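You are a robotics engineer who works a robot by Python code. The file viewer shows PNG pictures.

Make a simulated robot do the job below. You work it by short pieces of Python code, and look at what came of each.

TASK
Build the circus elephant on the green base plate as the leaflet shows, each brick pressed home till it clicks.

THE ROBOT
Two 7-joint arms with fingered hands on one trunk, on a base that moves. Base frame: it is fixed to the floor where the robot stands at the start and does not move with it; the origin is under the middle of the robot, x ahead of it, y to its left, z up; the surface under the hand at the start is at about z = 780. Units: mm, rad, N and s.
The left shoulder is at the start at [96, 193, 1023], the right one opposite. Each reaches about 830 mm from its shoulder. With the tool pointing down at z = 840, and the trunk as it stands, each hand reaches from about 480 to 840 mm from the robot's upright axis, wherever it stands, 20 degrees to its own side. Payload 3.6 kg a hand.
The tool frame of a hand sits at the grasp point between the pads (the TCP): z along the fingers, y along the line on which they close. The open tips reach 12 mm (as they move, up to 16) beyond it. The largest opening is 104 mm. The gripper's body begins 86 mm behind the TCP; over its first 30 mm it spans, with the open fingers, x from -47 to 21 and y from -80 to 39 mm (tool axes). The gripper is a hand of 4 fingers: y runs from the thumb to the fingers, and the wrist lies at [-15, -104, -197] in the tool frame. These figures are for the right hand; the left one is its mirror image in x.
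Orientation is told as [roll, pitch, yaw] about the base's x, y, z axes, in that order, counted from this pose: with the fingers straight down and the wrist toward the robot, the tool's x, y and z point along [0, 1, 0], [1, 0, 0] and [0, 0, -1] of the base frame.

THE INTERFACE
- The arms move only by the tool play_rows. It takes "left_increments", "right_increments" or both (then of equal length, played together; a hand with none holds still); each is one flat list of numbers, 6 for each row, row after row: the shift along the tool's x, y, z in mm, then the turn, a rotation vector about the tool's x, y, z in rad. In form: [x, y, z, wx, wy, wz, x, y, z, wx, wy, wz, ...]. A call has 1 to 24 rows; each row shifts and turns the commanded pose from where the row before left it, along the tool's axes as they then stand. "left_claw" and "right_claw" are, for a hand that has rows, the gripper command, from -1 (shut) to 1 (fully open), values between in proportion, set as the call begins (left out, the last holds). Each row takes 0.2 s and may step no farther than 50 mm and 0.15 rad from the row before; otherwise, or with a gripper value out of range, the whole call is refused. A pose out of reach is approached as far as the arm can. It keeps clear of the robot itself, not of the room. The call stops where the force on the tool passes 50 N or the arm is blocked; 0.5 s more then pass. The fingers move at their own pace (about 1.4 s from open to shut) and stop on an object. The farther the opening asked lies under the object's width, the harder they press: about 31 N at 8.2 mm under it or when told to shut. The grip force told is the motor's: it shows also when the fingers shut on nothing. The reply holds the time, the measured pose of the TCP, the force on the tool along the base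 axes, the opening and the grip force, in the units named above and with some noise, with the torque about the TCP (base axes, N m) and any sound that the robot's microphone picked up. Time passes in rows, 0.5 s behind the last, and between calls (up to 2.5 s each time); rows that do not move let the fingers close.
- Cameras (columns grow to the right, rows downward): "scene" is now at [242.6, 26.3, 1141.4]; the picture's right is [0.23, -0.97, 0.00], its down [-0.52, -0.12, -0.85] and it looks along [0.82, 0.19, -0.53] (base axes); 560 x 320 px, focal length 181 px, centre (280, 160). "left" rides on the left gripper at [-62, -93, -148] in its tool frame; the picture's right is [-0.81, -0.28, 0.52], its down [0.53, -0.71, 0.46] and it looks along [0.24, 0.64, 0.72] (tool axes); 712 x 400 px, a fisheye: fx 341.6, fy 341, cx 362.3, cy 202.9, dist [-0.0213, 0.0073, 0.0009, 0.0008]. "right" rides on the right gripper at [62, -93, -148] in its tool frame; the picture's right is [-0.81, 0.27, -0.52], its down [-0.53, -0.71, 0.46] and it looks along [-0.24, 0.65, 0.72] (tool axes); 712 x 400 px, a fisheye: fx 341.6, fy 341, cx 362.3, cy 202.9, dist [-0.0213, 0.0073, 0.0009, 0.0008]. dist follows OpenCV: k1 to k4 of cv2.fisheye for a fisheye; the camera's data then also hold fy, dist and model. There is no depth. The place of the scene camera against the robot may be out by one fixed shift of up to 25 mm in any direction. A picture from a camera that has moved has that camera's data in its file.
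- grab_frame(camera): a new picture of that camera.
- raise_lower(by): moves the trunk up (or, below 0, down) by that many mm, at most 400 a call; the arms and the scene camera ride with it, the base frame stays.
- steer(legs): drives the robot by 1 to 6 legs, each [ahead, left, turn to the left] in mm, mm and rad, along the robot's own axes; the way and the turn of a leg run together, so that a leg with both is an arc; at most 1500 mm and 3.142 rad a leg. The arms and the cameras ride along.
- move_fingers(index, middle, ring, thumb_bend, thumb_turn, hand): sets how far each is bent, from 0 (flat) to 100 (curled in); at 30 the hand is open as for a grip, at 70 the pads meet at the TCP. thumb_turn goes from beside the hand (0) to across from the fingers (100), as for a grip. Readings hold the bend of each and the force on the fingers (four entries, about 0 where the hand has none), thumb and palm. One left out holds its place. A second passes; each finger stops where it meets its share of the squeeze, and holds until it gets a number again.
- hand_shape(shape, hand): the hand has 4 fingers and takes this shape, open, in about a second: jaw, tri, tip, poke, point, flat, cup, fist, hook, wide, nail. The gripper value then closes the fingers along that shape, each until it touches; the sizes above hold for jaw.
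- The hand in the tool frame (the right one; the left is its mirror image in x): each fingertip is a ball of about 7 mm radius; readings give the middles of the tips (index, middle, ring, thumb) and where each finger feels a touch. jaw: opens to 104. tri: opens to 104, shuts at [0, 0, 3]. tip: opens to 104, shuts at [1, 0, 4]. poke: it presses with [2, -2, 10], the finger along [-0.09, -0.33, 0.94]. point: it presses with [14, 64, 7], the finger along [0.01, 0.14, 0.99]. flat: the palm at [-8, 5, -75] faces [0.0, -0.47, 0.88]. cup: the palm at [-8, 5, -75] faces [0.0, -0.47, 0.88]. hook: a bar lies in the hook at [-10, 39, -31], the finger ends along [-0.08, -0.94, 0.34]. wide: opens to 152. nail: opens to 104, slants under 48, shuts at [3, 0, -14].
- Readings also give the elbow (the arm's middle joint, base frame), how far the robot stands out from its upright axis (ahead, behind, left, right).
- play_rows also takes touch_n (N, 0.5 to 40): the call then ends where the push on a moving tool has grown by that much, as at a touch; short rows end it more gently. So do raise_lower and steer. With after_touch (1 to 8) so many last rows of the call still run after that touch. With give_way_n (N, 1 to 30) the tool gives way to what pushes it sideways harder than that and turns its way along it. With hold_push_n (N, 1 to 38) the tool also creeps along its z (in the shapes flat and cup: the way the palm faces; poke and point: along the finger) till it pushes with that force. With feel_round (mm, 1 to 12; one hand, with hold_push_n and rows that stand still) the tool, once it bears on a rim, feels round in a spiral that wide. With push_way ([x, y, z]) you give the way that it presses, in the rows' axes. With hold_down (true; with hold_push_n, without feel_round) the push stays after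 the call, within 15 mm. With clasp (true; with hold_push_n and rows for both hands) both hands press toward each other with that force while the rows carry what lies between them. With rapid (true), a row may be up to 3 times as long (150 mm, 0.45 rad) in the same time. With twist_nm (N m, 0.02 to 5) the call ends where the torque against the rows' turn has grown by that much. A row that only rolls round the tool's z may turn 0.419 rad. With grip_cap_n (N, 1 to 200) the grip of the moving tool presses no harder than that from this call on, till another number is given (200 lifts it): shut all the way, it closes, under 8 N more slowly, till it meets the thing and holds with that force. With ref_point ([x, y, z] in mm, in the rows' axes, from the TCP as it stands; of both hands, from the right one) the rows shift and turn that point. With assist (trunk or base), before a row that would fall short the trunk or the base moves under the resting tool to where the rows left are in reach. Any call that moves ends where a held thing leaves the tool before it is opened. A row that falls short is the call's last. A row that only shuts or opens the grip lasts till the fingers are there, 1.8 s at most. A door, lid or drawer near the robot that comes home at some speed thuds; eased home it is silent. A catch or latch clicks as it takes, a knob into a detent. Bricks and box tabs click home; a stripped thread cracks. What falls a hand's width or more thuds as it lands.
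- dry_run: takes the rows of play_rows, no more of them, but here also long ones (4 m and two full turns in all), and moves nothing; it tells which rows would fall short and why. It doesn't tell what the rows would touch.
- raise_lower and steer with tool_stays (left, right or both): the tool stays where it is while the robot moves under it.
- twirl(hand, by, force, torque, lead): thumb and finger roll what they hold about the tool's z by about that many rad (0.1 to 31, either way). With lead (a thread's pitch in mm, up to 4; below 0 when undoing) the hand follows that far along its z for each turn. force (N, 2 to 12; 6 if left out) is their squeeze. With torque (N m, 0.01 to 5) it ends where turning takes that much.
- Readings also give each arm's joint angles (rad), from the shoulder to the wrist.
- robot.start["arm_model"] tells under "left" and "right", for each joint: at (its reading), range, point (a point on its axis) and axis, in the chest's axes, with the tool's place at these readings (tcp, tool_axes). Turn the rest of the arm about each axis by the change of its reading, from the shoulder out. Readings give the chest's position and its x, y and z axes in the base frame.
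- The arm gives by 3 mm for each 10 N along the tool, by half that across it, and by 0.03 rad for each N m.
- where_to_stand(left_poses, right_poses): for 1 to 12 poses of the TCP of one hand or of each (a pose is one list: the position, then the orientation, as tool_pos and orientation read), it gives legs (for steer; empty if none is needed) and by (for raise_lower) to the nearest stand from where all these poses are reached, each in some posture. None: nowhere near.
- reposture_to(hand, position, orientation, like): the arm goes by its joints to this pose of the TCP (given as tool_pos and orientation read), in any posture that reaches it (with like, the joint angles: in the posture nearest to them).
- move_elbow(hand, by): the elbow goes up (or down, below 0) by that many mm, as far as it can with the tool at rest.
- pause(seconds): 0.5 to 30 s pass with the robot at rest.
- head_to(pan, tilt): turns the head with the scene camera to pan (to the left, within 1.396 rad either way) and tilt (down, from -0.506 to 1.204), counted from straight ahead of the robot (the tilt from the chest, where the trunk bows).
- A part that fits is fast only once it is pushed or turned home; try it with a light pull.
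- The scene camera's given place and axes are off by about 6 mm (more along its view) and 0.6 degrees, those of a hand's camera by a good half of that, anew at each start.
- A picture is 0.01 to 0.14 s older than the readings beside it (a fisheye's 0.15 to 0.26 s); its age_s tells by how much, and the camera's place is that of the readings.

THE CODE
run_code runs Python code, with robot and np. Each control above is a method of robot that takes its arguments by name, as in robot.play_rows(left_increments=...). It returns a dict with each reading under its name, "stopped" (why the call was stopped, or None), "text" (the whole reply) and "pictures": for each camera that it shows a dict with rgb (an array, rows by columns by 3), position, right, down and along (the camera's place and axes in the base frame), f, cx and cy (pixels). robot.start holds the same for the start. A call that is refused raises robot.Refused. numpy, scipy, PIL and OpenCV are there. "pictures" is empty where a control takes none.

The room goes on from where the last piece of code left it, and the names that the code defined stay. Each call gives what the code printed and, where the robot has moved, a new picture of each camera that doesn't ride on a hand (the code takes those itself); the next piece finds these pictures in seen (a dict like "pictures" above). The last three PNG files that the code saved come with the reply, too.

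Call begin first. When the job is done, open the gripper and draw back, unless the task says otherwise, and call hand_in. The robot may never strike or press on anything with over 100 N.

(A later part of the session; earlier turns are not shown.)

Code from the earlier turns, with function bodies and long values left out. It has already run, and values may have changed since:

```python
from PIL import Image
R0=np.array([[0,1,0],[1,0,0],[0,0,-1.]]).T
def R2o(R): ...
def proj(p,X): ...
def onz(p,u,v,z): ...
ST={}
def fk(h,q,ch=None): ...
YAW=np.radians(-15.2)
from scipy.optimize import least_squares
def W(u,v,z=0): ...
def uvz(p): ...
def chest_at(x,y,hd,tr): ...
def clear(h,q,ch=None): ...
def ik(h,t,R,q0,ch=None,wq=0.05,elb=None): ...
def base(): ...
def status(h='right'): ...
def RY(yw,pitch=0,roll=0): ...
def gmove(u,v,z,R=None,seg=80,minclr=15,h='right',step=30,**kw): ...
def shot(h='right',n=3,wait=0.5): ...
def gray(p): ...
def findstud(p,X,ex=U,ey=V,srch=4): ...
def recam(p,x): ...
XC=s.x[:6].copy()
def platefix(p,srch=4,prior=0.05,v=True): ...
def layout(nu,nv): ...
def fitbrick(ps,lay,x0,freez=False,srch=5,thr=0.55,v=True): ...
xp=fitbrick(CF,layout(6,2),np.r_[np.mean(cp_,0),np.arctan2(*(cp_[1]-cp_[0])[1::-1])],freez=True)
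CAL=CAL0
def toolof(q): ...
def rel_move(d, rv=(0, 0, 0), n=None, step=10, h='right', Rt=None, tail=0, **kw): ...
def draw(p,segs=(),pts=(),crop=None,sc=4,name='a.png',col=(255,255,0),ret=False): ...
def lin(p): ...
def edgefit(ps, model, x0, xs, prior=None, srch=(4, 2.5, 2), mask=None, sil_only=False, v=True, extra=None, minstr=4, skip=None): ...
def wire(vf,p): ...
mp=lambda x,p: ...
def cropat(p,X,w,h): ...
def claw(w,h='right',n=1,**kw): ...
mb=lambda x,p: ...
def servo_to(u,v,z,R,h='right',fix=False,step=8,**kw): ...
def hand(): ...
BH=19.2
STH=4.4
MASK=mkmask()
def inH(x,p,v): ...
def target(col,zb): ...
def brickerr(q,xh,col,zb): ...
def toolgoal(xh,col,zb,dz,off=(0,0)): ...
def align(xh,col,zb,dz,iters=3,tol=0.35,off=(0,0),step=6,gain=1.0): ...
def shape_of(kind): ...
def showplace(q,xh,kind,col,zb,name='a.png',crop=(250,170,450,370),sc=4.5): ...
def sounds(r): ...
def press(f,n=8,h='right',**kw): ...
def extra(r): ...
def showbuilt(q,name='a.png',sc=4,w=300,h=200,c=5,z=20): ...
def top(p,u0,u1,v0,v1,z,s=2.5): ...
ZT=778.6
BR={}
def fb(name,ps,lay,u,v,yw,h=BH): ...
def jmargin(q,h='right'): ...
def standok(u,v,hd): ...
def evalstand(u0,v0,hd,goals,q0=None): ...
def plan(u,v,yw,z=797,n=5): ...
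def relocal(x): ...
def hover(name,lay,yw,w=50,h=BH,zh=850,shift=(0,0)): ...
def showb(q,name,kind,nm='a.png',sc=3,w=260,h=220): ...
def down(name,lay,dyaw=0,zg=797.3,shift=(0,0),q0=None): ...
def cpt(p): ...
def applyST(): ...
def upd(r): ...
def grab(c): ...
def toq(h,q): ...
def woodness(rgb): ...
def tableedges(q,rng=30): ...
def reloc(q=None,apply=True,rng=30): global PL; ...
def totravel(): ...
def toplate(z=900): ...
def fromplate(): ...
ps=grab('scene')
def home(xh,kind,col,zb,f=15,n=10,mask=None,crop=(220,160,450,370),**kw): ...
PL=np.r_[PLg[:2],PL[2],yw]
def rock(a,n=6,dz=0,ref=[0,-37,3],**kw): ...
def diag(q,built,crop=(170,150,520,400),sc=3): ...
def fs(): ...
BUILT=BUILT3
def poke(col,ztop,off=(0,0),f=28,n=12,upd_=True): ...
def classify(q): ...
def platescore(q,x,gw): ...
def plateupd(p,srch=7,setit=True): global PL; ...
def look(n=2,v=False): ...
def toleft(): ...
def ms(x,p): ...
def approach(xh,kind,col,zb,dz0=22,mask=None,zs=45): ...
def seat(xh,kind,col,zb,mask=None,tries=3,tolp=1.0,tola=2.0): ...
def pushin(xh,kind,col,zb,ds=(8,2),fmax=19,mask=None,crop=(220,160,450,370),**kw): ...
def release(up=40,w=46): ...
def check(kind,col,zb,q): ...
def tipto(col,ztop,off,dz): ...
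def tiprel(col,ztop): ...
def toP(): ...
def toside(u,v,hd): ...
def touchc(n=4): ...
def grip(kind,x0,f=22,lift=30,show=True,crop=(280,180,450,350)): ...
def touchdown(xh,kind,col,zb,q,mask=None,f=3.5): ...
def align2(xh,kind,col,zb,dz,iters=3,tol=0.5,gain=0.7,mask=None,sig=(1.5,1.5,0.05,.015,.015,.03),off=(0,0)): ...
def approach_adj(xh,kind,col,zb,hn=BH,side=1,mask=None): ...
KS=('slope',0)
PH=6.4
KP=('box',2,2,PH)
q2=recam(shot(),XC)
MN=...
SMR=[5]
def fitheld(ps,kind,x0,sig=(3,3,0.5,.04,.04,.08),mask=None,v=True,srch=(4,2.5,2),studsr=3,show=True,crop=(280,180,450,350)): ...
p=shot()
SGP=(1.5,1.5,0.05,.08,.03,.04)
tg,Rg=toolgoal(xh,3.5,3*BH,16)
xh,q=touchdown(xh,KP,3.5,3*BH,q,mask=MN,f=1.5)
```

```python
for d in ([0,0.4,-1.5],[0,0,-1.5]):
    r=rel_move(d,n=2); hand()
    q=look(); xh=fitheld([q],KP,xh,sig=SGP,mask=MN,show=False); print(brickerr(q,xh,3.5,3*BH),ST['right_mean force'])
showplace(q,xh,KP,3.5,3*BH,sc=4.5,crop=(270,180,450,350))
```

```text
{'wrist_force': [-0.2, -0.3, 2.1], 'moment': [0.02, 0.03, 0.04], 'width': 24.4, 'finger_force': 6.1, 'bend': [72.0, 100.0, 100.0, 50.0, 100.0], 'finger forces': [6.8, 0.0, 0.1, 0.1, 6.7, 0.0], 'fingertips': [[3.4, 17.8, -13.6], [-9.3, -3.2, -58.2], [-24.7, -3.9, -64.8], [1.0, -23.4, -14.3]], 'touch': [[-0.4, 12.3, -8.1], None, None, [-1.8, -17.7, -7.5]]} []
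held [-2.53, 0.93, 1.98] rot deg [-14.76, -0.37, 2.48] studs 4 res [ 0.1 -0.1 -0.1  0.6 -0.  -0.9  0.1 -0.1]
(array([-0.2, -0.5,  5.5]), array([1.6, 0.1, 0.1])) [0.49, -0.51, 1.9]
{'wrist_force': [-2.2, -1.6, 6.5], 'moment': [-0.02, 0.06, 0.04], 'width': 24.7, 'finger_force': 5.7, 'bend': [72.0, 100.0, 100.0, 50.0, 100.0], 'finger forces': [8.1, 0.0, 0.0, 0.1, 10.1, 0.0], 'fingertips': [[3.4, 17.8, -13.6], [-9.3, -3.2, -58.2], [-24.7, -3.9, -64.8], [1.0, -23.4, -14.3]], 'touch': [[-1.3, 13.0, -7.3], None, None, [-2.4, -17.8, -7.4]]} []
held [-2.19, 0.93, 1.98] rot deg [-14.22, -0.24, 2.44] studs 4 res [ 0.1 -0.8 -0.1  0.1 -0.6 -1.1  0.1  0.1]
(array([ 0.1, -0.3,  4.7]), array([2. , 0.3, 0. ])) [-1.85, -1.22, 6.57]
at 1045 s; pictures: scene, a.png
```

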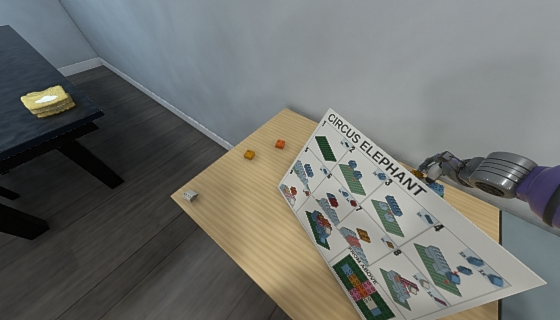

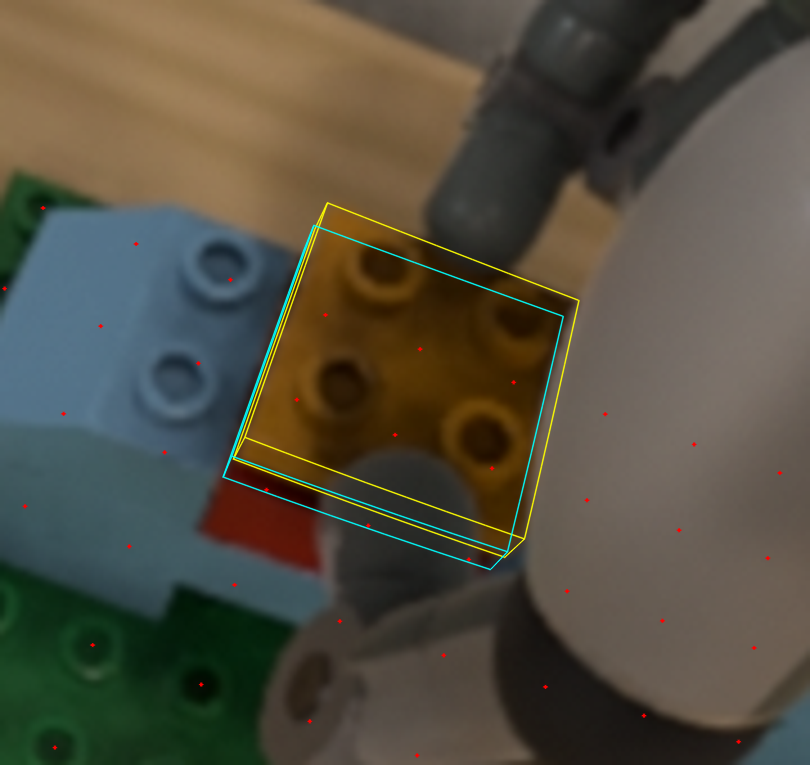

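```python
for i in range(3):
    r=rel_move([0,0,-1.7],n=2,grip_cap_n=10); hand()
    q=look(); xh=fitheld([q],KP,xh,sig=SGP,mask=MN,show=False); print(brickerr(q,xh,3.5,3*BH),ST['right_mean force'])
    if r.get('heard') or ST['right_mean force'][2]>13: break
showplace(q,xh,KP,3.5,3*BH,sc=4.5,crop=(270,180,450,350))
```

```text
{'wrist_force': [-1.2, 0.0, 9.9], 'moment': [-0.02, 0.06, 0.04], 'width': 24.3, 'finger_force': 9.8, 'bend': [72.0, 100.0, 100.0, 50.0, 100.0], 'finger forces': [13.0, 0.0, 0.0, 0.1, 15.6, 0.1], 'fingertips': [[1.9, 17.7, -12.9], [-9.3, -3.2, -58.2], [-24.7, -3.9, -64.8], [1.7, -23.7, -13.9]], 'touch': [[-1.0, 14.3, -7.3], None, None, [-2.3, -17.7, -8.8]]} []
held [-1.41, 0.53, 1.98] rot deg [-14.34, -0.54, 1.3] studs 4 res [-0.2 -0.3  0.2  0.  -0.1 -1.   0.3  0.1]
(array([ 0.1, -0.4,  4.4]), array([ 1.8, -0.2, -1.1])) [-2.13, -0.47, 8.56]
{'wrist_force': [-3.1, -1.4, 11.8], 'moment': [-0.02, 0.04, 0.01], 'width': 25.0, 'finger_force': 10.1, 'bend': [72.0, 100.0, 100.0, 50.0, 100.0], 'finger forces': [13.9, 0.1, 0.0, 0.0, 17.6, 0.0], 'fingertips': [[1.9, 17.7, -12.9], [-9.3, -3.2, -58.2], [-24.7, -3.9, -64.8], [1.8, -23.3, -14.5]], 'touch': [[-0.8, 14.2, -7.5], None, None, [-1.4, -18.3, -7.7]]} []
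held [-0.79, 0.23, 1.99] rot deg [-15.12, -0.97, 0.87] studs 4 res [-0.5 -0.5  0.1  0.5 -0.1 -0.7  0.2 -0. ]
(array([ 1.1, -0.7,  3.4]), array([ 1.2, -0.1, -1.6])) [-3.36, -1.39, 11.81]
{'wrist_force': [-3.2, -1.3, 11.9], 'moment': [-0.02, 0.06, 0.03], 'width': 24.8, 'finger_force': 10.6, 'bend': [72.0, 100.0, 100.0, 50.0, 100.0], 'finger forces': [14.3, 0.0, 0.0, 0.0, 17.2, 0.0], 'fingertips': [[1.9, 17.7, -12.9], [-9.3, -3.2, -58.2], [-24.7, -3.9, -64.8], [1.8, -23.3, -14.5]], 'touch': [[-1.9, 13.7, -8.1], None, None, [-1.1, -18.5, -8.4]]} []
held [-0.62, 0.25, 1.99] rot deg [-14.83, -0.96, 1.01] studs 4 res [-0.3 -0.5  0.1  0.4  0.1 -0.7  0.1 -0.1]
(array([ 1.1, -0.7,  3.3]), array([ 1.6, -0.1, -1.5])) [-2.15, -0.69, 12.23]
at 1049 s; pictures: scene, a.png
```

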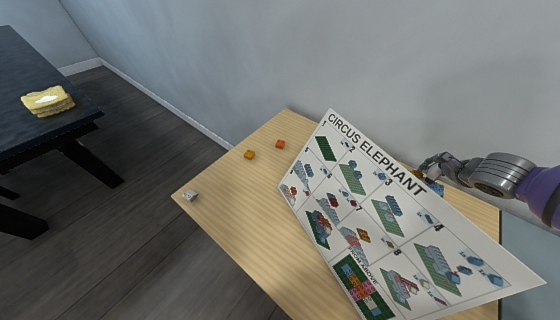

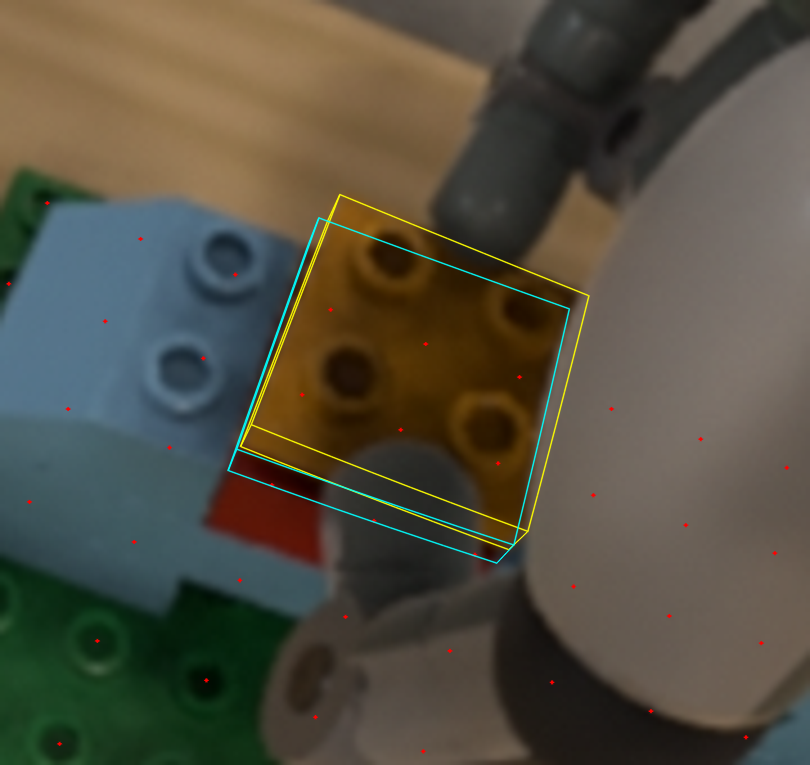

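```python
def builtstuds(items):
    out=[]
    for kind,col,zb in items:
        (vv,ff),sl=shape_of(kind); B,Rb=target(col,zb); out+=list(B+(sl+[0,0,0.3])@Rb.T)
    return np.array(out)
platefix(shot(),v=True)
for X in builtstuds([(KS,1.5,2*BH)]):
    a,s,Y=findstud(q,X,srch=2.5); print(round(s,2),uvz(Y-X))
B,Rb=target(3.5,3*BH)
for zb in(3,4.4):
    x=fitbrick([q],layout(2,2),np.r_[uvz(B+[0,0,zb+PH+STH]),PL[3]],srch=2.5,v=False); print(zb,Rb.T@(W(*x[:3])-B),np.degrees(x[3]-PL[3]))
im=q['rgb'][200:340,270:420].astype(float); im=(255*(im/255)**0.6).astype(np.uint8); Image.fromarray(im).resize((900,840),Image.BICUBIC).save('a.png')
```

```text
platefix n 18 rms 0.14 dx [-0.8  0.7  0.8] [0.0015, 0.0031, -0.0012]
0.8 [0.2 0.3 0. ]
0.83 [0.2 0.2 0. ]
3 [ 1.  -1.  13.8] -2.29737247414361
4.4 [ 0.2 -0.8 15.2] -2.3555507906192656
at 1049 s; pictures: scene, a.png
```

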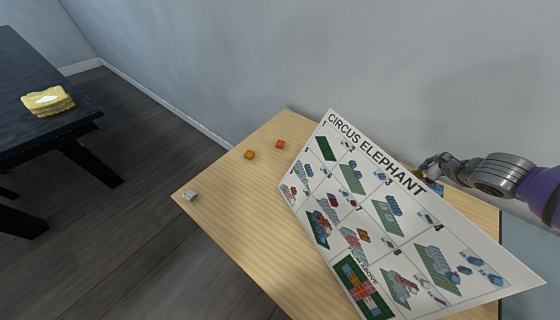

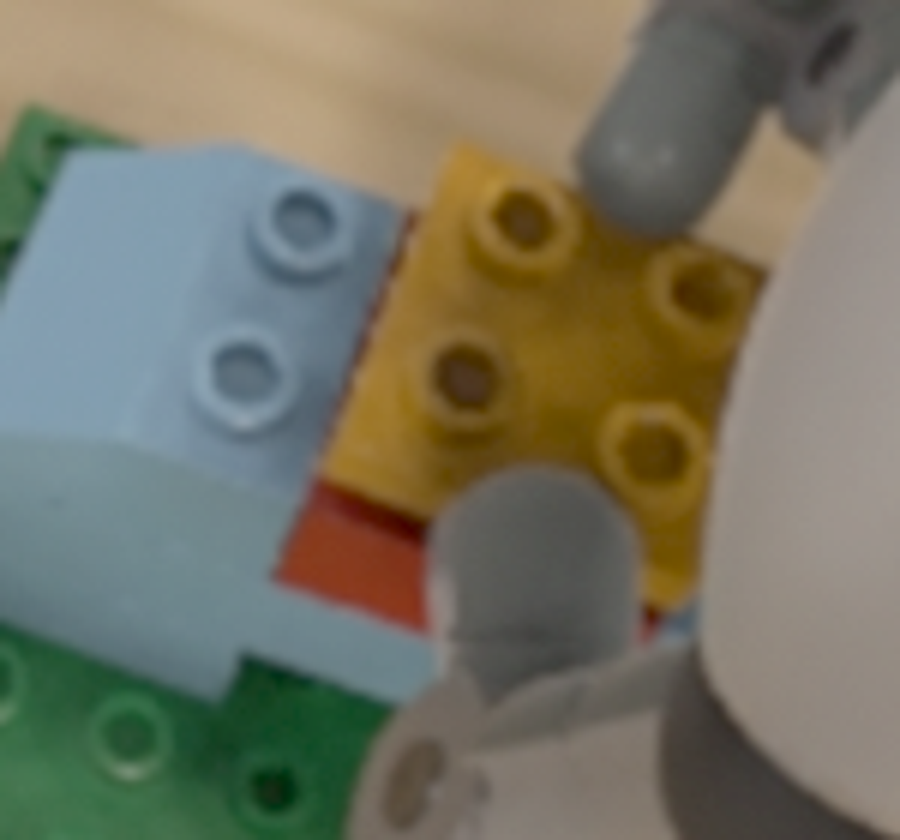

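```python
def amber(q,zb=4.4):
    B,Rb=target(3.5,3*BH); x=fitbrick([q],layout(2,2),np.r_[uvz(B+[0,0,zb+PH+STH]),PL[3]],srch=2.5,v=False)
    ref=np.mean([findstud(q,X,srch=2.5)[2]-X for X in builtstuds([(KS,1.5,2*BH)])],0)
    print('amber (if at',zb,')',(Rb.T@(W(*x[:3])-B-ref))[:2].round(2),'yaw',round(np.degrees(x[3]-PL[3]),1),'toolz',round(toolof(q)[0][2],1),'F',uvz(ST['right_mean force']),ST['right_touch'])
rel_move([0,0,4],n=3); q=look(); amber(q)
rel_move([0,0,3],n=3,grip_cap_n=7); q=look(); amber(q)
rel_move([0,0,1.5],n=2); q=look(); amber(q)
xh=fitheld([q],KP,xh,sig=SGP,mask=MN,show=False); print(brickerr(q,xh,3.5,3*BH))
showplace(q,xh,KP,3.5,3*BH,sc=4.5,crop=(270,180,450,350))
```

```text
amber (if at 4.4 ) [-1.5 -0.2] yaw -0.6 toolz 843.2 F [-1.4 -1.1  4.8] [[-1.3, 14.7, -7.7], None, None, [-1.1, -18.6, -7.7]]
amber (if at 4.4 ) [-1.3  0.1] yaw -0.4 toolz 842.5 F [0.1 0.4 0.4] [[0.1, 13.7, -8.2], None, None, [-2.3, -17.6, -7.7]]
amber (if at 4.4 ) [-1.5  0.1] yaw -0.4 toolz 842.8 F [ 0.1 -0.  -0.7] [[0.4, 13.5, -7.7], None, None, [-0.7, -18.5, -8.0]]
held [-2.31, 0.09, 1.99] rot deg [-15.63, -0.95, 4.61] studs 4 res [-0.1 -0.6  0.   0.1  0.  -0.7  0.1 -0.1]
(array([0. , 0.4, 2.9]), array([-0.2, -0.3,  0.1]))
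at 1053 s; pictures: scene, a.png
```

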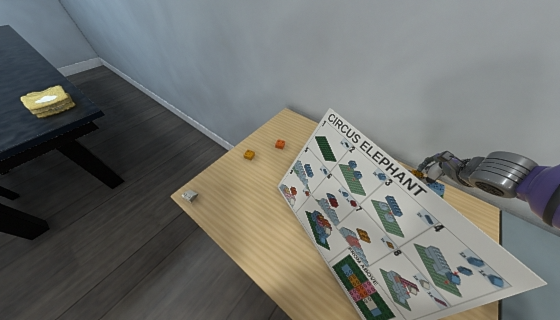

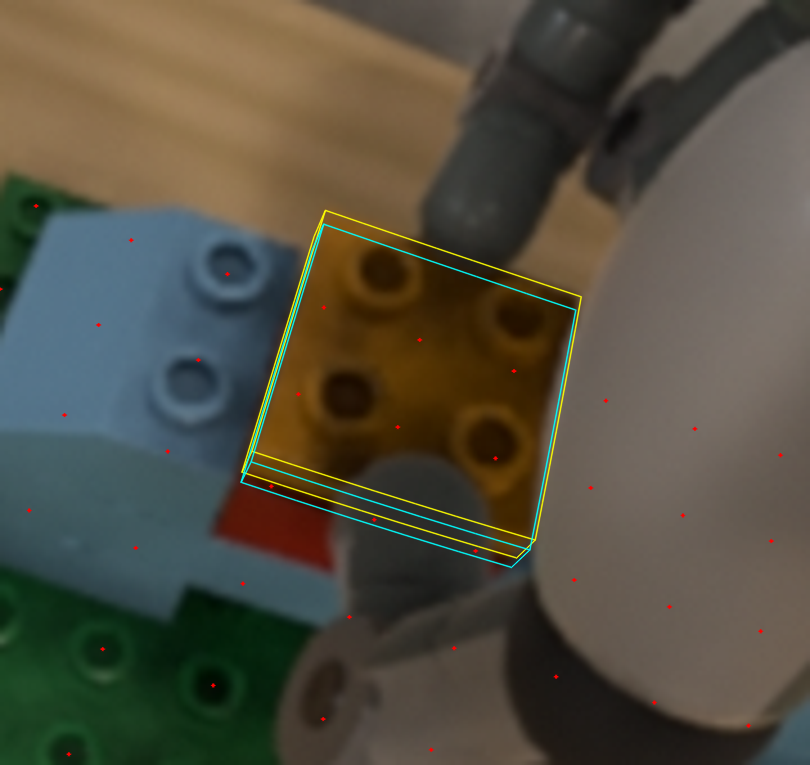

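```python
for d in (5,2,1.5,1.5):
    r=rel_move([0,0,-d],step=1.5,grip_cap_n=10); q=look(); amber(q,0)
    if r.get('heard') or ST['right_mean force'][2]>15: break
xh=fitheld([q],KP,xh,sig=SGP,mask=MN,show=False); print(brickerr(q,xh,3.5,3*BH))
showplace(q,xh,KP,3.5,3*BH,sc=3.5,crop=(270,180,450,350))
```

```text
amber (if at 0 ) [ 1.  -0.9] yaw -1.3 toolz 843.4 F [-1.2 -0.7  7.1] [[-0.5, 13.6, -7.6], None, None, [-1.8, -18.3, -7.5]]
amber (if at 0 ) [ 0.6 -1.1] yaw -1.2 toolz 842.7 F [-1.8 -1.2  8.9] [[0.2, 13.3, -8.4], None, None, [-1.9, -17.9, -6.9]]
amber (if at 0 ) [ 0.3 -1.2] yaw -1.4 toolz 842.0 F [-2.2 -1.8  9.8] [[-0.3, 14.2, -8.8], None, None, [-1.8, -18.2, -8.2]]
amber (if at 0 ) [ 0.2 -1.1] yaw -1.5 toolz 841.5 F [-0.8 -1.1  9.7] [[0.3, 13.9, -7.9], None, None, [-0.8, -16.9, -8.1]]
held [-1.22, 0.91, 1.99] rot deg [-11.52, -1.37, 2.81] studs 4 res [-0.1 -0.4  0.1 -0.  -0.1 -1.1  0.2  0.1]
(array([0. , 0.3, 1.7]), array([ 4.9, -0.8,  0.2]))
at 1058 s; pictures: scene, a.png
```

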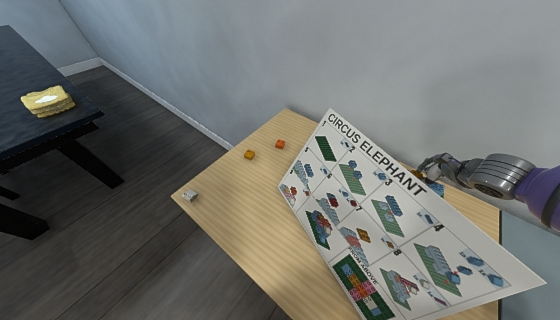

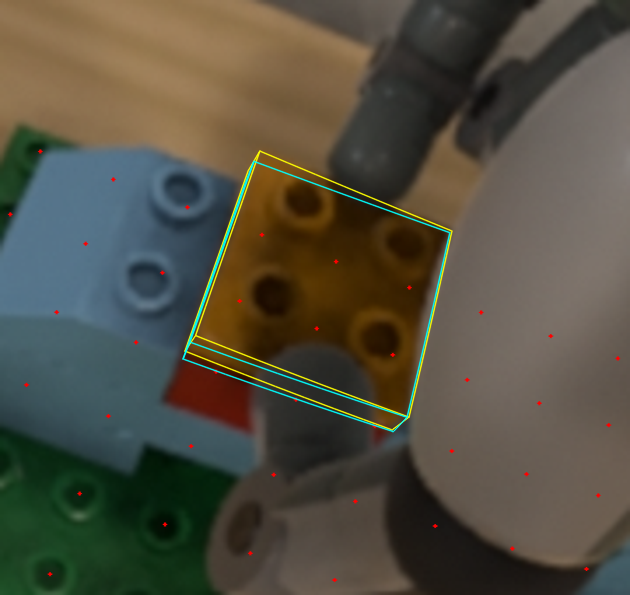

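```python
release(up=45,w=44); BUILT.append((KP,3.5,3*BH))
gmove(895,215,930,RY(0)); upd(robot.hand_shape(shape='poke',hand='right')); upd(robot.pause(seconds=0.5))
q=look(); check(KP,3.5,3*BH,q); draw(q,crop=cropat(q,target(4,55)[0],240,180),sc=3,name='b.png')
def poke2(col,ztop,off=(0,0),fmax=20,ds=(5,2,2,2,2,2),stop_on_click=True):
    B,Rb=target(col,ztop); R=Rb@R0; tip=np.array(ST['right_fingertips'][0])
    o=(off[0]-1.5,off[1]-2.0)   # real contact lies a little off the reported tip middle
    assert gmove(*uvz(B+Rb@np.array([o[0],o[1],32])-R@tip),R)
    tipto(col,ztop,o,20)
    rel_move([0,-0.6,-1],n=1); rel_move([0,0,-14],step=1,touch_n=2.5); q=tiprel(col,ztop); got=False
    for d in ds:
        r=rel_move([0,0,-d],step=1.5); print('  F',uvz(ST['right_wrist_force']))
        if r.get('heard'): got=True
        if (got and stop_on_click) or ST['right_wrist_force'][2]>fmax: break
    q=tiprel(col,ztop)
    rel_move([0,0,0.45*ST['right_wrist_force'][2]+4],step=3); fs(); rel_move([0,0,14],step=4); fs()
    return got,q
got,q=poke2(3.5,3*BH+PH,off=(0,2))
gmove(895,215,930,RY(0)); q=look(); check(KP,3.5,3*BH,q); draw(q,crop=cropat(q,target(4,55)[0],240,180),sc=3)
```

```text
open 43.2 [0.8, -0.6, -1.5] [0.0, 0.0, 0.0, 0.1, 0.0, 0.1]
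None [0.0, 0.0, 0.0, 0.1, 0.0, 0.0]
uvz [895.2 214.6 931.6] ori [0.004, 0.0, -0.001] F [-0.5  0.4  0.4] w 43.2 g 0.1 clr 103 10 cam 91 elb [ 634.  -31. 1206.] q [1.64, 1.53, -1.51, 1.91, -2.33, 1.06, -1.81] 
check 3.5 57.599999999999994 du,dv [ 0.7 -0.9] yaw -1.0
uvz [902.  272.  883.3] ori [-0.002, 0.005, 0.054] F [-0.1 -0.3  0.7] w 0.0 g 0.1 clr 78 10 cam 91 elb [ 667.   12. 1178.] q [1.57, 1.33, -1.53, 1.79, -2.42, 1.04, -1.74] 
tip [-1.5  1.4 11.6] touch [[2.3, 3.3, 4.0], None, None, None] F [-0.7 -0.8  2.4] plate [903.7 247.9] 3.1
  F [-0.6 -0.8  7.4]
  F [ 0.1 -1.5 11.5]
>>> HEARD click
  F [-0.3 -2.  14.9]
tip [-1.3  1.6 10.7] touch [[2.2, 3.9, 1.3], None, None, None] F [ 0.6 -1.7 13.6] plate [906.4 246.9] 3.0
[0.1, 0.1, 0.0, 0.1, 0.0, 0.0] [0.2, 0.4, 0.0] None
[0.1, 0.1, 0.0, 0.1, 0.0, 0.0] [-0.1, 0.5, 0.1] None
uvz [894.1 214.9 929.7] ori [0.0, -0.003, 0.0] F [ 0.2  0.3 -0.6] w 0.0 g 0.0 clr 100 10 cam 91 elb [ 633.  -32. 1206.] q [1.65, 1.53, -1.53, 1.92, -2.34, 1.07, -1.81] 
check 3.5 57.599999999999994 du,dv [ 0.3 -0.3] yaw -0.2
at 1081 s; pictures: scene, b.png, a.png
```

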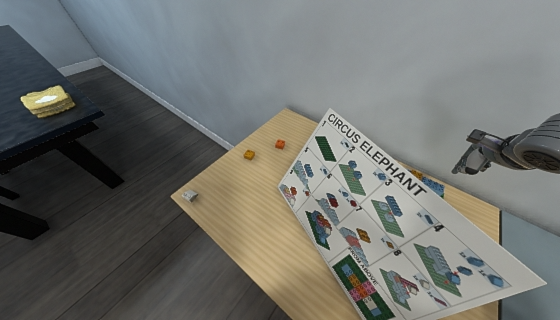

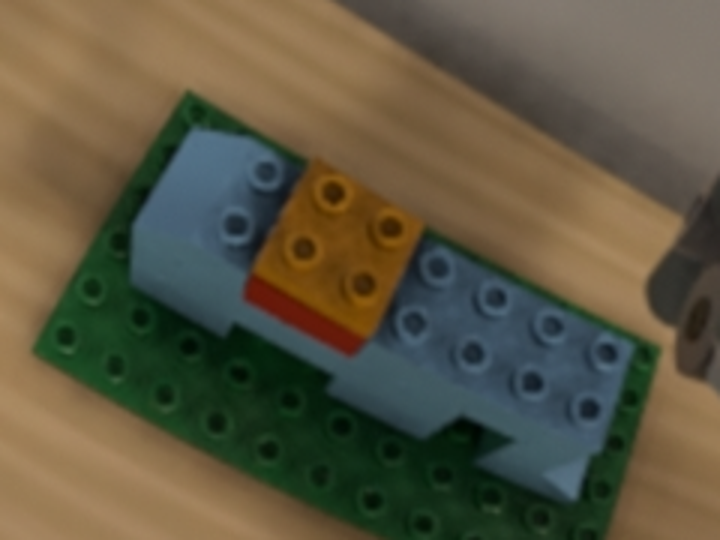

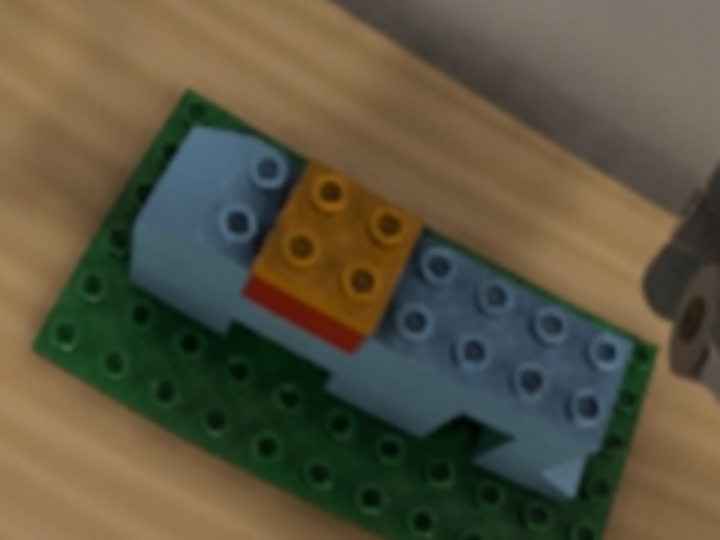

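```python
x=fitbrick([recam(CAL[9],XC),recam(CAL[3],XC),recam(CAL[0],XC)],layout(6,2),xp,freez=True); 
BR['pink']=np.array([911.5,473.5,ZT+PH+STH-0.4,np.radians(-49.4)])
def evalstand2(u0,v0,hd,g,elb,tr=200):
    b=W(u0,v0); ch=chest_at(b[0],b[1],np.radians(hd),tr)
    q,e=ik('right',W(*g[:3]),RY(*g[3:]),np.array([1.8,0.8,-1.7,1.5,-2.3,0.9,-1.4]),ch,elb=elb); c=clear('right',q,ch)
    return e,c.min(),int(c.argmin()),jmargin(q),q,uvz(fk('right',q,ch)[2][3])
res_=[]
for u0 in(480,550,620):
  for v0 in(1040,1090):
    for hd in(-45,-60,-75):
      if np.hypot(u0-400,v0-815)<255: continue
      for elb in(1100,1250):
        e,c,i,m,q_,el=evalstand2(u0,v0,hd,(911.5,473.5,791,-49.4),elb)
        if e<1: res_.append((round(c),u0,v0,hd,i,round(m,2),el.round().tolist(),np.round(q_,2).tolist()))
for r_ in sorted(res_,reverse=True)[:10]: print(r_)
for g in[(911.5,473.5,775,40.6),(911.5,473.5,791,-49.4),(900,390,791,0),(937,445,795,30,0,30)]:
  for st in[(243,298,25),(260,380,35),(260,450,40)]:
    e,c,i,m,q_,el=evalstand2(*st,g,1250); print(g,st,round(e),round(c),i,round(m,2),el.round())
```

```text
fit [910.48, 472.01, 789.81] yaw -49.68 n 36 rms 0.37
(-33, 620, 1090, -75, 10, np.float64(0.05), [642.0, 684.0, 1155.0], [1.85, 0.02, -2.52, 0.73, -1.46, 0.33, -2.29])
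(-38, 620, 1090, -75, 10, np.float64(0.56), [604.0, 682.0, 1100.0], [1.61, 0.17, -1.68, 0.73, -2.13, 0.63, -2.44])
(-38, 550, 1040, -75, 10, np.float64(0.05), [620.0, 680.0, 1131.0], [1.77, -0.18, -2.52, 0.5, -1.36, 0.43, -2.33])
(-40, 550, 1090, -60, 10, np.float64(0.05), [633.0, 664.0, 1160.0], [1.87, 0.21, -2.52, 0.77, -1.59, 0.35, -2.08])
(-40, 550, 1040, -75, 10, np.float64(0.32), [600.0, 676.0, 1100.0], [1.61, -0.09, -1.74, 0.5, -2.1, 0.63, -2.39])
(-42, 480, 1090, -45, 10, np.float64(0.05), [628.0, 657.0, 1159.0], [1.86, 0.41, -2.52, 0.75, -1.58, 0.37, -2.03])
(-45, 550, 1090, -60, 10, np.float64(0.64), [591.0, 658.0, 1100.0], [1.59, 0.36, -1.6, 0.77, -2.22, 0.67, -2.3])
(-48, 480, 1090, -45, 10, np.float64(0.63), [587.0, 649.0, 1100.0], [1.55, 0.54, -1.51, 0.74, -2.24, 0.69, -2.25])
(-50, 620, 1090, -60, 10, np.float64(0.05), [645.0, 626.0, 1193.0], [1.98, 0.44, -2.52, 1.16, -2.18, 0.37, -1.58])
(-52, 620, 1040, -75, 10, np.float64(0.05), [636.0, 625.0, 1184.0], [1.95, 0.06, -2.52, 1.05, -2.04, 0.39, -1.65])
(911.5, 473.5, 775, 40.6) (243, 298, 25) 0 13 13 0.05 [ 717.  238. 1182.]
(911.5, 473.5, 775, 40.6) (260, 380, 35) 0 13 13 0.05 [ 752.  238. 1199.]
(911.5, 473.5, 775, 40.6) (260, 450, 40) 0 13 13 0.05 [ 731.  244. 1194.]
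(911.5, 473.5, 791, -49.4) (243, 298, 25) 0 -56 9 0.05 [ 651.  362. 1124.]
(911.5, 473.5, 791, -49.4) (260, 380, 35) 0 -12 10 0.05 [ 750.  365. 1201.]
(911.5, 473.5, 791, -49.4) (260, 450, 40) 0 -7 10 0.05 [ 764.  366. 1207.]
(900, 390, 791, 0) (243, 298, 25) 0 21 10 0.05 [ 723.  201. 1208.]
(900, 390, 791, 0) (260, 380, 35) 0 24 13 0.05 [ 739.  191. 1205.]
(900, 390, 791, 0) (260, 450, 40) 0 19 10 0.05 [ 723.  228. 1227.]
(937, 445, 795, 30, 0, 30) (243, 298, 25) 14 -2 5 0.05 [ 679.  130. 1066.]
(937, 445, 795, 30, 0, 30) (260, 380, 35) 0 87 4 0.05 [ 743.  208. 1184.]
(937, 445, 795, 30, 0, 30) (260, 450, 40) 0 82 9 0.05 [ 732.  248. 1187.]
at 1081 s; pictures: none, as the robot has not moved
```

```python
for st in[(243,298,25),(240,350,30),(240,380,35),(240,430,35)]:
  for g in[(911.5,473.5,775,40.6,0,10),(911.5,473.5,775,40.6,0,14),(911.5,473.5,900,40.6,0,10),(900,90,775,-80,0,0),(900,90,775,-60,0,0)]:
    e,c,i,m,q_,el=evalstand2(*st,g,1200); print(g,st,round(e),round(c),i,round(m,2),el.round(),np.round(q_,2).tolist())
# wall position from the skirting in the earlier scene picture
print([uvz(onz(ps,u/2,v/2,0)).round() for u,v in[(700,490),(560,325),(830,635)]])
```

```text
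(911.5, 473.5, 775, 40.6, 0, 10) (243, 298, 25) 0 37 13 0.05 [ 718.  218. 1166.] [1.87, 0.65, -2.42, 1.04, -1.0, 0.09, -2.95]
(911.5, 473.5, 775, 40.6, 0, 14) (243, 298, 25) 0 41 5 0.05 [ 709.  181. 1123.] [1.62, 0.76, -1.87, 0.99, -1.34, 0.29, -2.95]
(911.5, 473.5, 900, 40.6, 0, 10) (243, 298, 25) 0 58 13 0.48 [ 720.  142. 1200.] [1.95, 0.93, -1.94, 1.35, -1.72, 0.53, -2.52]
(900, 90, 775, -80, 0, 0) (243, 298, 25) 0 98 4 0.05 [ 707.   88. 1191.] [1.96, 1.07, -2.52, 1.27, -1.79, 1.12, -0.63]
(900, 90, 775, -60, 0, 0) (243, 298, 25) 0 96 9 0.05 [ 695.   55. 1197.] [2.0, 1.19, -2.52, 1.44, -2.11, 1.03, -0.74]
(911.5, 473.5, 775, 40.6, 0, 10) (240, 350, 30) 0 37 13 0.05 [ 727.  230. 1181.] [1.91, 0.91, -2.45, 1.22, -1.1, 0.03, -2.95]
(911.5, 473.5, 775, 40.6, 0, 14) (240, 350, 30) 1 34 5 0.05 [ 705.  180. 1118.] [1.4, 1.05, -1.55, 1.17, -1.51, 0.33, -2.95]
(911.5, 473.5, 900, 40.6, 0, 10) (240, 350, 30) 0 58 13 0.41 [ 712.  147. 1200.] [1.92, 1.22, -1.9, 1.5, -1.74, 0.53, -2.6]
(900, 90, 775, -80, 0, 0) (240, 350, 30) 0 93 4 0.05 [ 696.  112. 1192.] [1.96, 1.31, -2.51, 1.28, -1.87, 1.07, -0.71]
(900, 90, 775, -60, 0, 0) (240, 350, 30) 0 84 9 0.06 [ 677.   78. 1195.] [2.0, 1.44, -2.51, 1.43, -2.19, 0.97, -0.83]
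(911.5, 473.5, 775, 40.6, 0, 10) (240, 380, 35) 0 37 13 0.05 [ 730.  234. 1185.] [1.91, 1.14, -2.43, 1.31, -1.2, 0.01, -2.95]
(911.5, 473.5, 775, 40.6, 0, 14) (240, 380, 35) 4 36 5 0.05 [ 702.  185. 1123.] [1.11, 1.23, -1.26, 1.29, -1.56, 0.32, -2.95]
(911.5, 473.5, 900, 40.6, 0, 10) (240, 380, 35) 0 58 13 0.33 [ 703.  154. 1200.] [1.82, 1.44, -1.79, 1.59, -1.72, 0.53, -2.67]
(900, 90, 775, -80, 0, 0) (240, 380, 35) 0 90 9 0.05 [ 689.  131. 1193.] [1.95, 1.49, -2.52, 1.27, -1.92, 1.02, -0.76]
(900, 90, 775, -60, 0, 0) (240, 380, 35) 0 77 9 0.64 [ 670.  103. 1200.] [1.38, 1.61, -1.92, 1.42, -2.21, 0.89, -0.87]
(911.5, 473.5, 775, 40.6, 0, 10) (240, 430, 35) 3 34 13 0.05 [ 698.  212. 1146.] [1.13, 1.34, -1.38, 1.36, -1.56, 0.24, -2.95]
(911.5, 473.5, 775, 40.6, 0, 14) (240, 430, 35) 15 32 13 0.05 [ 691.  204. 1137.] [0.93, 1.33, -1.13, 1.37, -1.57, 0.27, -2.95]
(911.5, 473.5, 900, 40.6, 0, 10) (240, 430, 35) 0 58 13 0.15 [ 683.  171. 1202.] [0.97, 1.55, -0.95, 1.61, -1.61, 0.52, -2.85]
(900, 90, 775, -80, 0, 0) (240, 430, 35) 0 79 9 0.05 [ 680.  168. 1192.] [1.9, 1.54, -2.52, 1.19, -1.88, 0.92, -0.86]
(900, 90, 775, -60, 0, 0) (240, 430, 35) 0 65 9 0.28 [ 659.  141. 1200.] [1.69, 1.65, -2.29, 1.33, -2.18, 0.77, -0.96]
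[array([ 968., 1329.,    0.]), array([ 929., 2380.,    0.]), array([1002.,  858.,    0.])]
at 1081 s; pictures: none, as the robot has not moved
```

```python
for st in[(243,298,25),(240,350,30),(240,390,32)]:
  for yw in(10,20,30):
    o=[]
    for ro in(12,20,27):
      e,c,i,m,q_,el=evalstand2(*st,(932,449,798,yw,0,ro),1190); o.append((ro,round(e),round(c),i,np.round(q_[[3,5,6]],1).tolist()))
    print(st,yw,o)
for st in[(240,350,30)]:
  for g in[(920,395,775,12,0,0),(920,395,775,12,0,8),(915,400,775,30,0,5),(915,400,775,40,0,5)]:
    e,c,i,m,q_,el=evalstand2(*st,g,1200); print(g,st,round(e),round(c),i,round(m,2),el.round(),np.round(q_,2).tolist())
```

```text
(243, 298, 25) 10 [(12, 0, 45, 10, [1.2, 0.4, -1.2]), (20, 0, 54, 9, [1.2, 0.3, -0.8]), (27, 0, 59, 9, [1.2, 0.2, -0.7])]
(243, 298, 25) 20 [(12, 0, 54, 13, [1.2, 0.3, -1.4]), (20, 0, 64, 9, [1.2, 0.1, -0.8]), (27, 0, 71, 9, [1.1, 0.0, -0.8])]
(243, 298, 25) 30 [(12, 0, 62, 13, [1.1, 0.1, -2.0]), (20, 0, 71, 4, [1.1, 0.1, -3.0]), (27, 3, 4, 5, [1.0, 0.5, -3.0])]
(240, 350, 30) 10 [(12, 0, 47, 10, [1.4, 0.5, -1.2]), (20, 0, 54, 9, [1.4, 0.3, -0.9]), (27, 0, 56, 9, [1.4, 0.2, -0.9])]
(240, 350, 30) 20 [(12, 0, 54, 13, [1.4, 0.3, -1.4]), (20, 0, 65, 9, [1.3, 0.1, -0.9]), (27, 0, 69, 9, [1.2, 0.0, -2.9])]
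(240, 350, 30) 30 [(12, 0, 62, 13, [1.3, 0.1, -1.9]), (20, 0, 66, 5, [1.2, 0.2, -3.0]), (27, 10, 0, 5, [1.2, 0.5, -3.0])]
(240, 390, 32) 10 [(12, 0, 44, 10, [1.5, 0.4, -1.2]), (20, 0, 50, 9, [1.4, 0.3, -0.9]), (27, 0, 50, 9, [1.4, 0.2, -1.0])]
(240, 390, 32) 20 [(12, 0, 53, 9, [1.4, 0.3, -1.5]), (20, 0, 60, 9, [1.4, 0.1, -1.1]), (27, 0, 61, 9, [1.3, 0.1, -3.0])]
(240, 390, 32) 30 [(12, 0, 62, 13, [1.3, 0.1, -2.2]), (20, 1, 28, 5, [1.3, 0.4, -3.0]), (27, 0, 77, 9, [1.2, -0.3, -1.4])]
(920, 395, 775, 12, 0, 0) (240, 350, 30) 0 35 13 0.05 [ 726.  204. 1198.] [2.0, 1.0, -2.52, 1.47, -2.58, 0.57, -1.19]
(920, 395, 775, 12, 0, 8) (240, 350, 30) 0 48 13 0.05 [ 722.  186. 1196.] [1.99, 1.06, -2.52, 1.46, -2.72, 0.43, -1.02]
(915, 400, 775, 30, 0, 5) (240, 350, 30) 0 46 13 0.05 [ 721.  182. 1195.] [1.99, 1.07, -2.52, 1.41, -2.76, 0.23, -1.28]
(915, 400, 775, 40, 0, 5) (240, 350, 30) 0 55 13 0.05 [ 721.  181. 1193.] [1.98, 1.07, -2.52, 1.34, -2.7, 0.06, -1.49]
at 1081 s; pictures: none, as the robot has not moved
```

```python
import inspect
print(SGP, KP, SMR)
p=grab('scene'); Image.fromarray(p['rgb']).resize((1120,640),Image.BICUBIC).save('s.png')
p=shot(); Image.fromarray(p['rgb']).resize((1424,800),Image.BICUBIC).save('r.png'); status()
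```

```text
(1.5, 1.5, 0.05, 0.08, 0.03, 0.04) ('box', 2, 2, 6.4) [1]
uvz [895.5 216.4 929.1] ori [0.0, -0.001, 0.0] F [ 0.6  0.5 -0.3] w 0.0 g 0.1 clr 101 10 cam 91 elb [ 633.  -32. 1206.] q [1.65, 1.53, -1.53, 1.92, -2.34, 1.07, -1.81]
at 1082 s; pictures: scene, s.png, r.png
```

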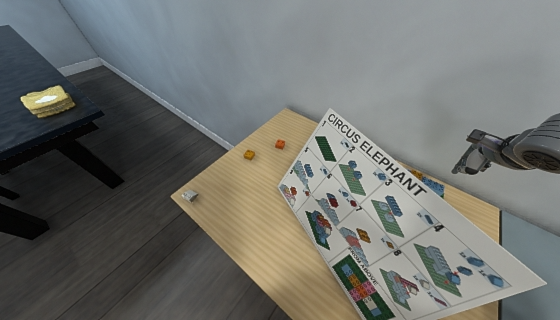

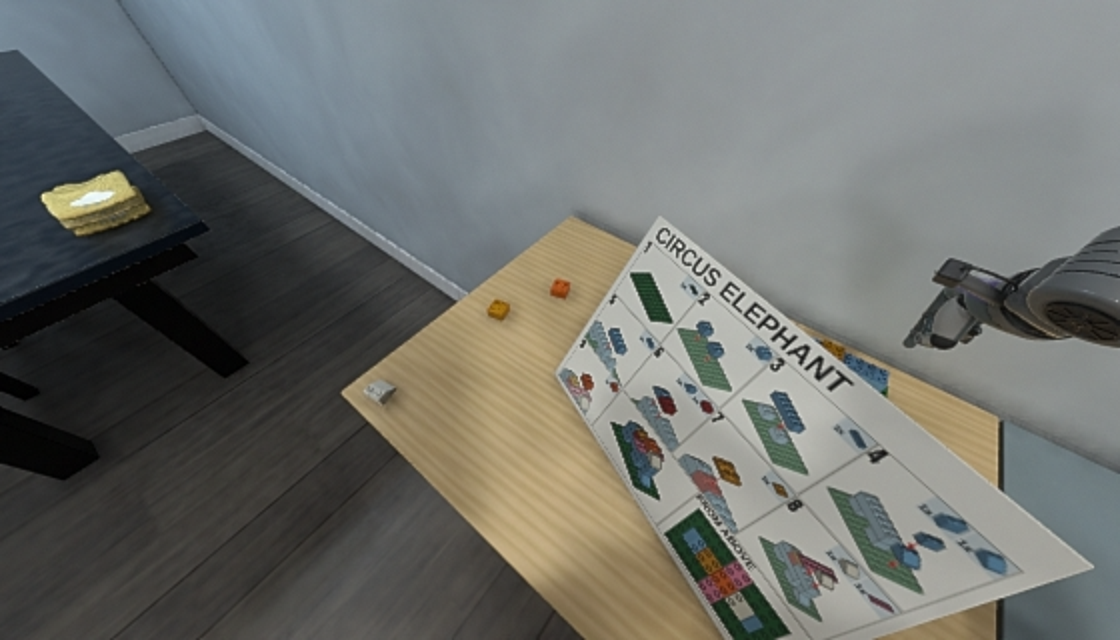

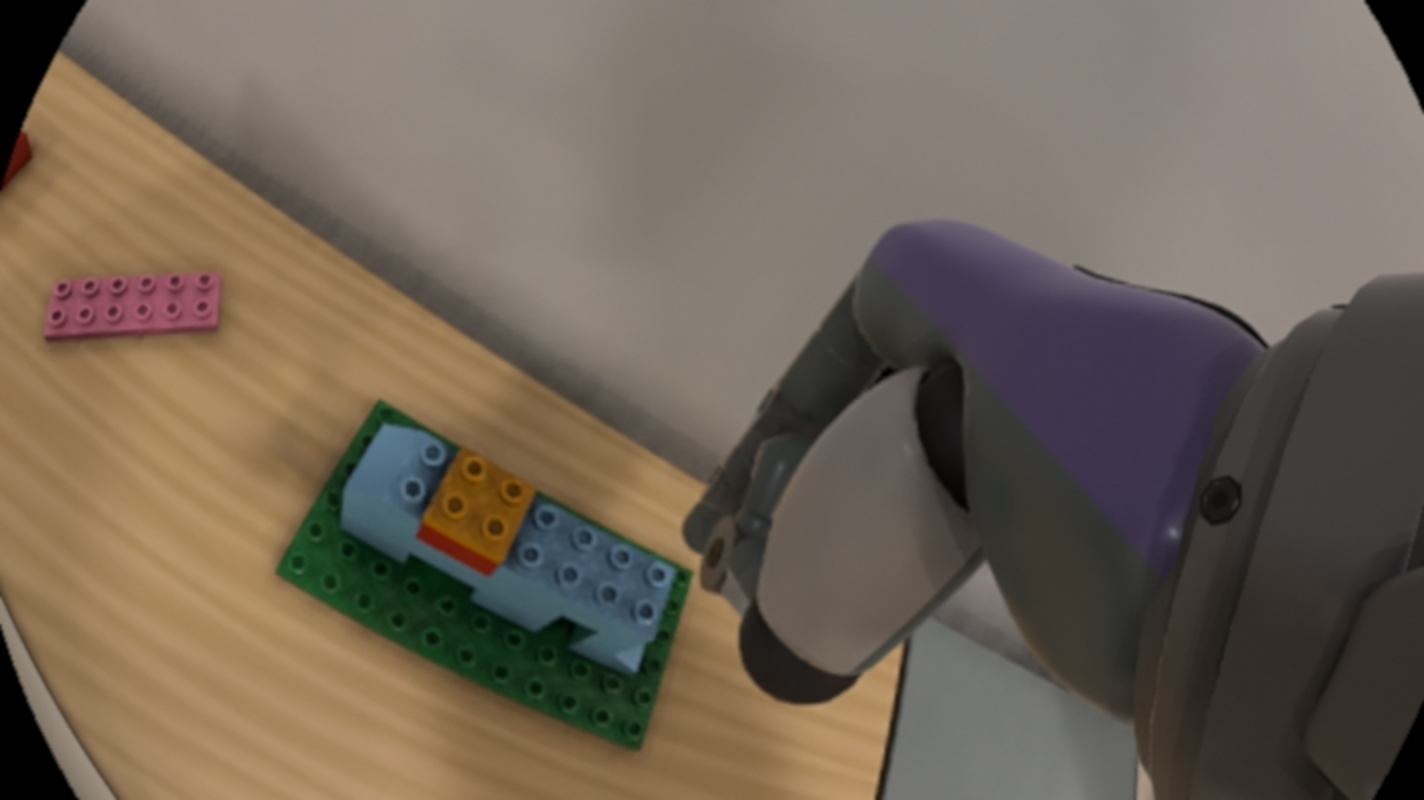

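```python
b,h=base(); b=uvz(b); print(b,np.degrees(h))
q=look(); BR['pink']=fitbrick([q],layout(6,2),BR['pink'],srch=5)
for g in [(915,372,790,0,0,0),(915,372,790,0,0,5),(925,372,790,0,0,0),(915,372,790,10,0,0),(915,372,790,-10,0,0),(915,380,790,-20,0,0),(915,385,790,-30,0,0),(915,372,790,0,10,0),(915,372,790,0,-10,0),(920,395,775,12,0,5),(920,395,775,30,0,5),(932,449,795,20,0,12),(900,90,790,0,0,0),(900,90,775,-75,0,0)]:
    for el in (1200,):
        e,c,i,m,qq,elb=evalstand2(b[0],b[1],np.degrees(h),g,el); print(g,'e',round(e,1),'clr',round(c),i,'jm',round(m,2),np.round(qq,2).tolist(),elb.round())
```

```text
[240.1 296.6   0. ] 23.72045271841608
fit [912.54, 473.33, 789.0] yaw -49.68 n 12 rms 0.1
(915, 372, 790, 0, 0, 0) e 0.0 clr 35 10 jm 0.1 [2.0, 0.73, -2.46, 1.39, -2.32, 0.74, -1.15] [ 718.  184. 1200.]
(915, 372, 790, 0, 0, 5) e 0.0 clr 41 10 jm 0.1 [2.0, 0.77, -2.47, 1.42, -2.41, 0.67, -1.05] [ 718.  169. 1200.]
(925, 372, 790, 0, 0, 0) e 0.0 clr 40 10 jm 0.08 [2.0, 0.7, -2.49, 1.34, -2.28, 0.7, -1.18] [ 718.  190. 1200.]
(915, 372, 790, 10, 0, 0) e 0.0 clr 42 13 jm 0.11 [2.0, 0.78, -2.46, 1.4, -2.41, 0.63, -1.26] [ 718.  168. 1200.]
(915, 372, 790, -10, 0, 0) e 0.0 clr 28 10 jm 0.09 [2.0, 0.67, -2.48, 1.35, -2.21, 0.83, -1.05] [ 717.  202. 1200.]
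(915, 380, 790, -20, 0, 0) e 0.0 clr 17 10 jm 0.05 [2.0, 0.57, -2.52, 1.27, -2.05, 0.9, -0.97] [ 714.  231. 1200.]
(915, 385, 790, -30, 0, 0) e 0.0 clr 10 10 jm 0.05 [1.98, 0.5, -2.51, 1.18, -1.9, 0.97, -0.93] [ 709.  253. 1194.]
(915, 372, 790, 0, 10, 0) e 0.0 clr 58 10 jm 0.12 [2.0, 0.71, -2.44, 1.24, -1.9, 0.65, -1.55] [ 718.  189. 1200.]
(915, 372, 790, 0, -10, 0) e 0.0 clr 12 10 jm 0.05 [1.99, 0.7, -2.52, 1.48, -2.61, 0.89, -0.85] [ 717.  191. 1195.]
(920, 395, 775, 12, 0, 5) e 0.0 clr 43 13 jm 0.05 [1.97, 0.71, -2.52, 1.3, -2.45, 0.47, -1.14] [ 717.  188. 1191.]
(920, 395, 775, 30, 0, 5) e 0.0 clr 53 13 jm 0.05 [1.96, 0.75, -2.52, 1.24, -2.48, 0.21, -1.41] [ 717.  174. 1188.]
(932, 449, 795, 20, 0, 12) e 0.0 clr 51 9 jm 0.05 [1.97, 0.64, -2.52, 1.14, -2.26, 0.22, -1.34] [ 716.  210. 1190.]
(900, 90, 790, 0, 0, 0) e 0.0 clr 110 10 jm 0.05 [2.1, 1.5, -2.52, 1.57, -2.64, 0.48, -1.48] [ 632.  -36. 1199.]
(900, 90, 775, -75, 0, 0) e 0.0 clr 100 4 jm 0.05 [1.97, 1.05, -2.52, 1.28, -1.85, 1.1, -0.67] [ 702.   82. 1192.]
at 1082 s; pictures: scene
```

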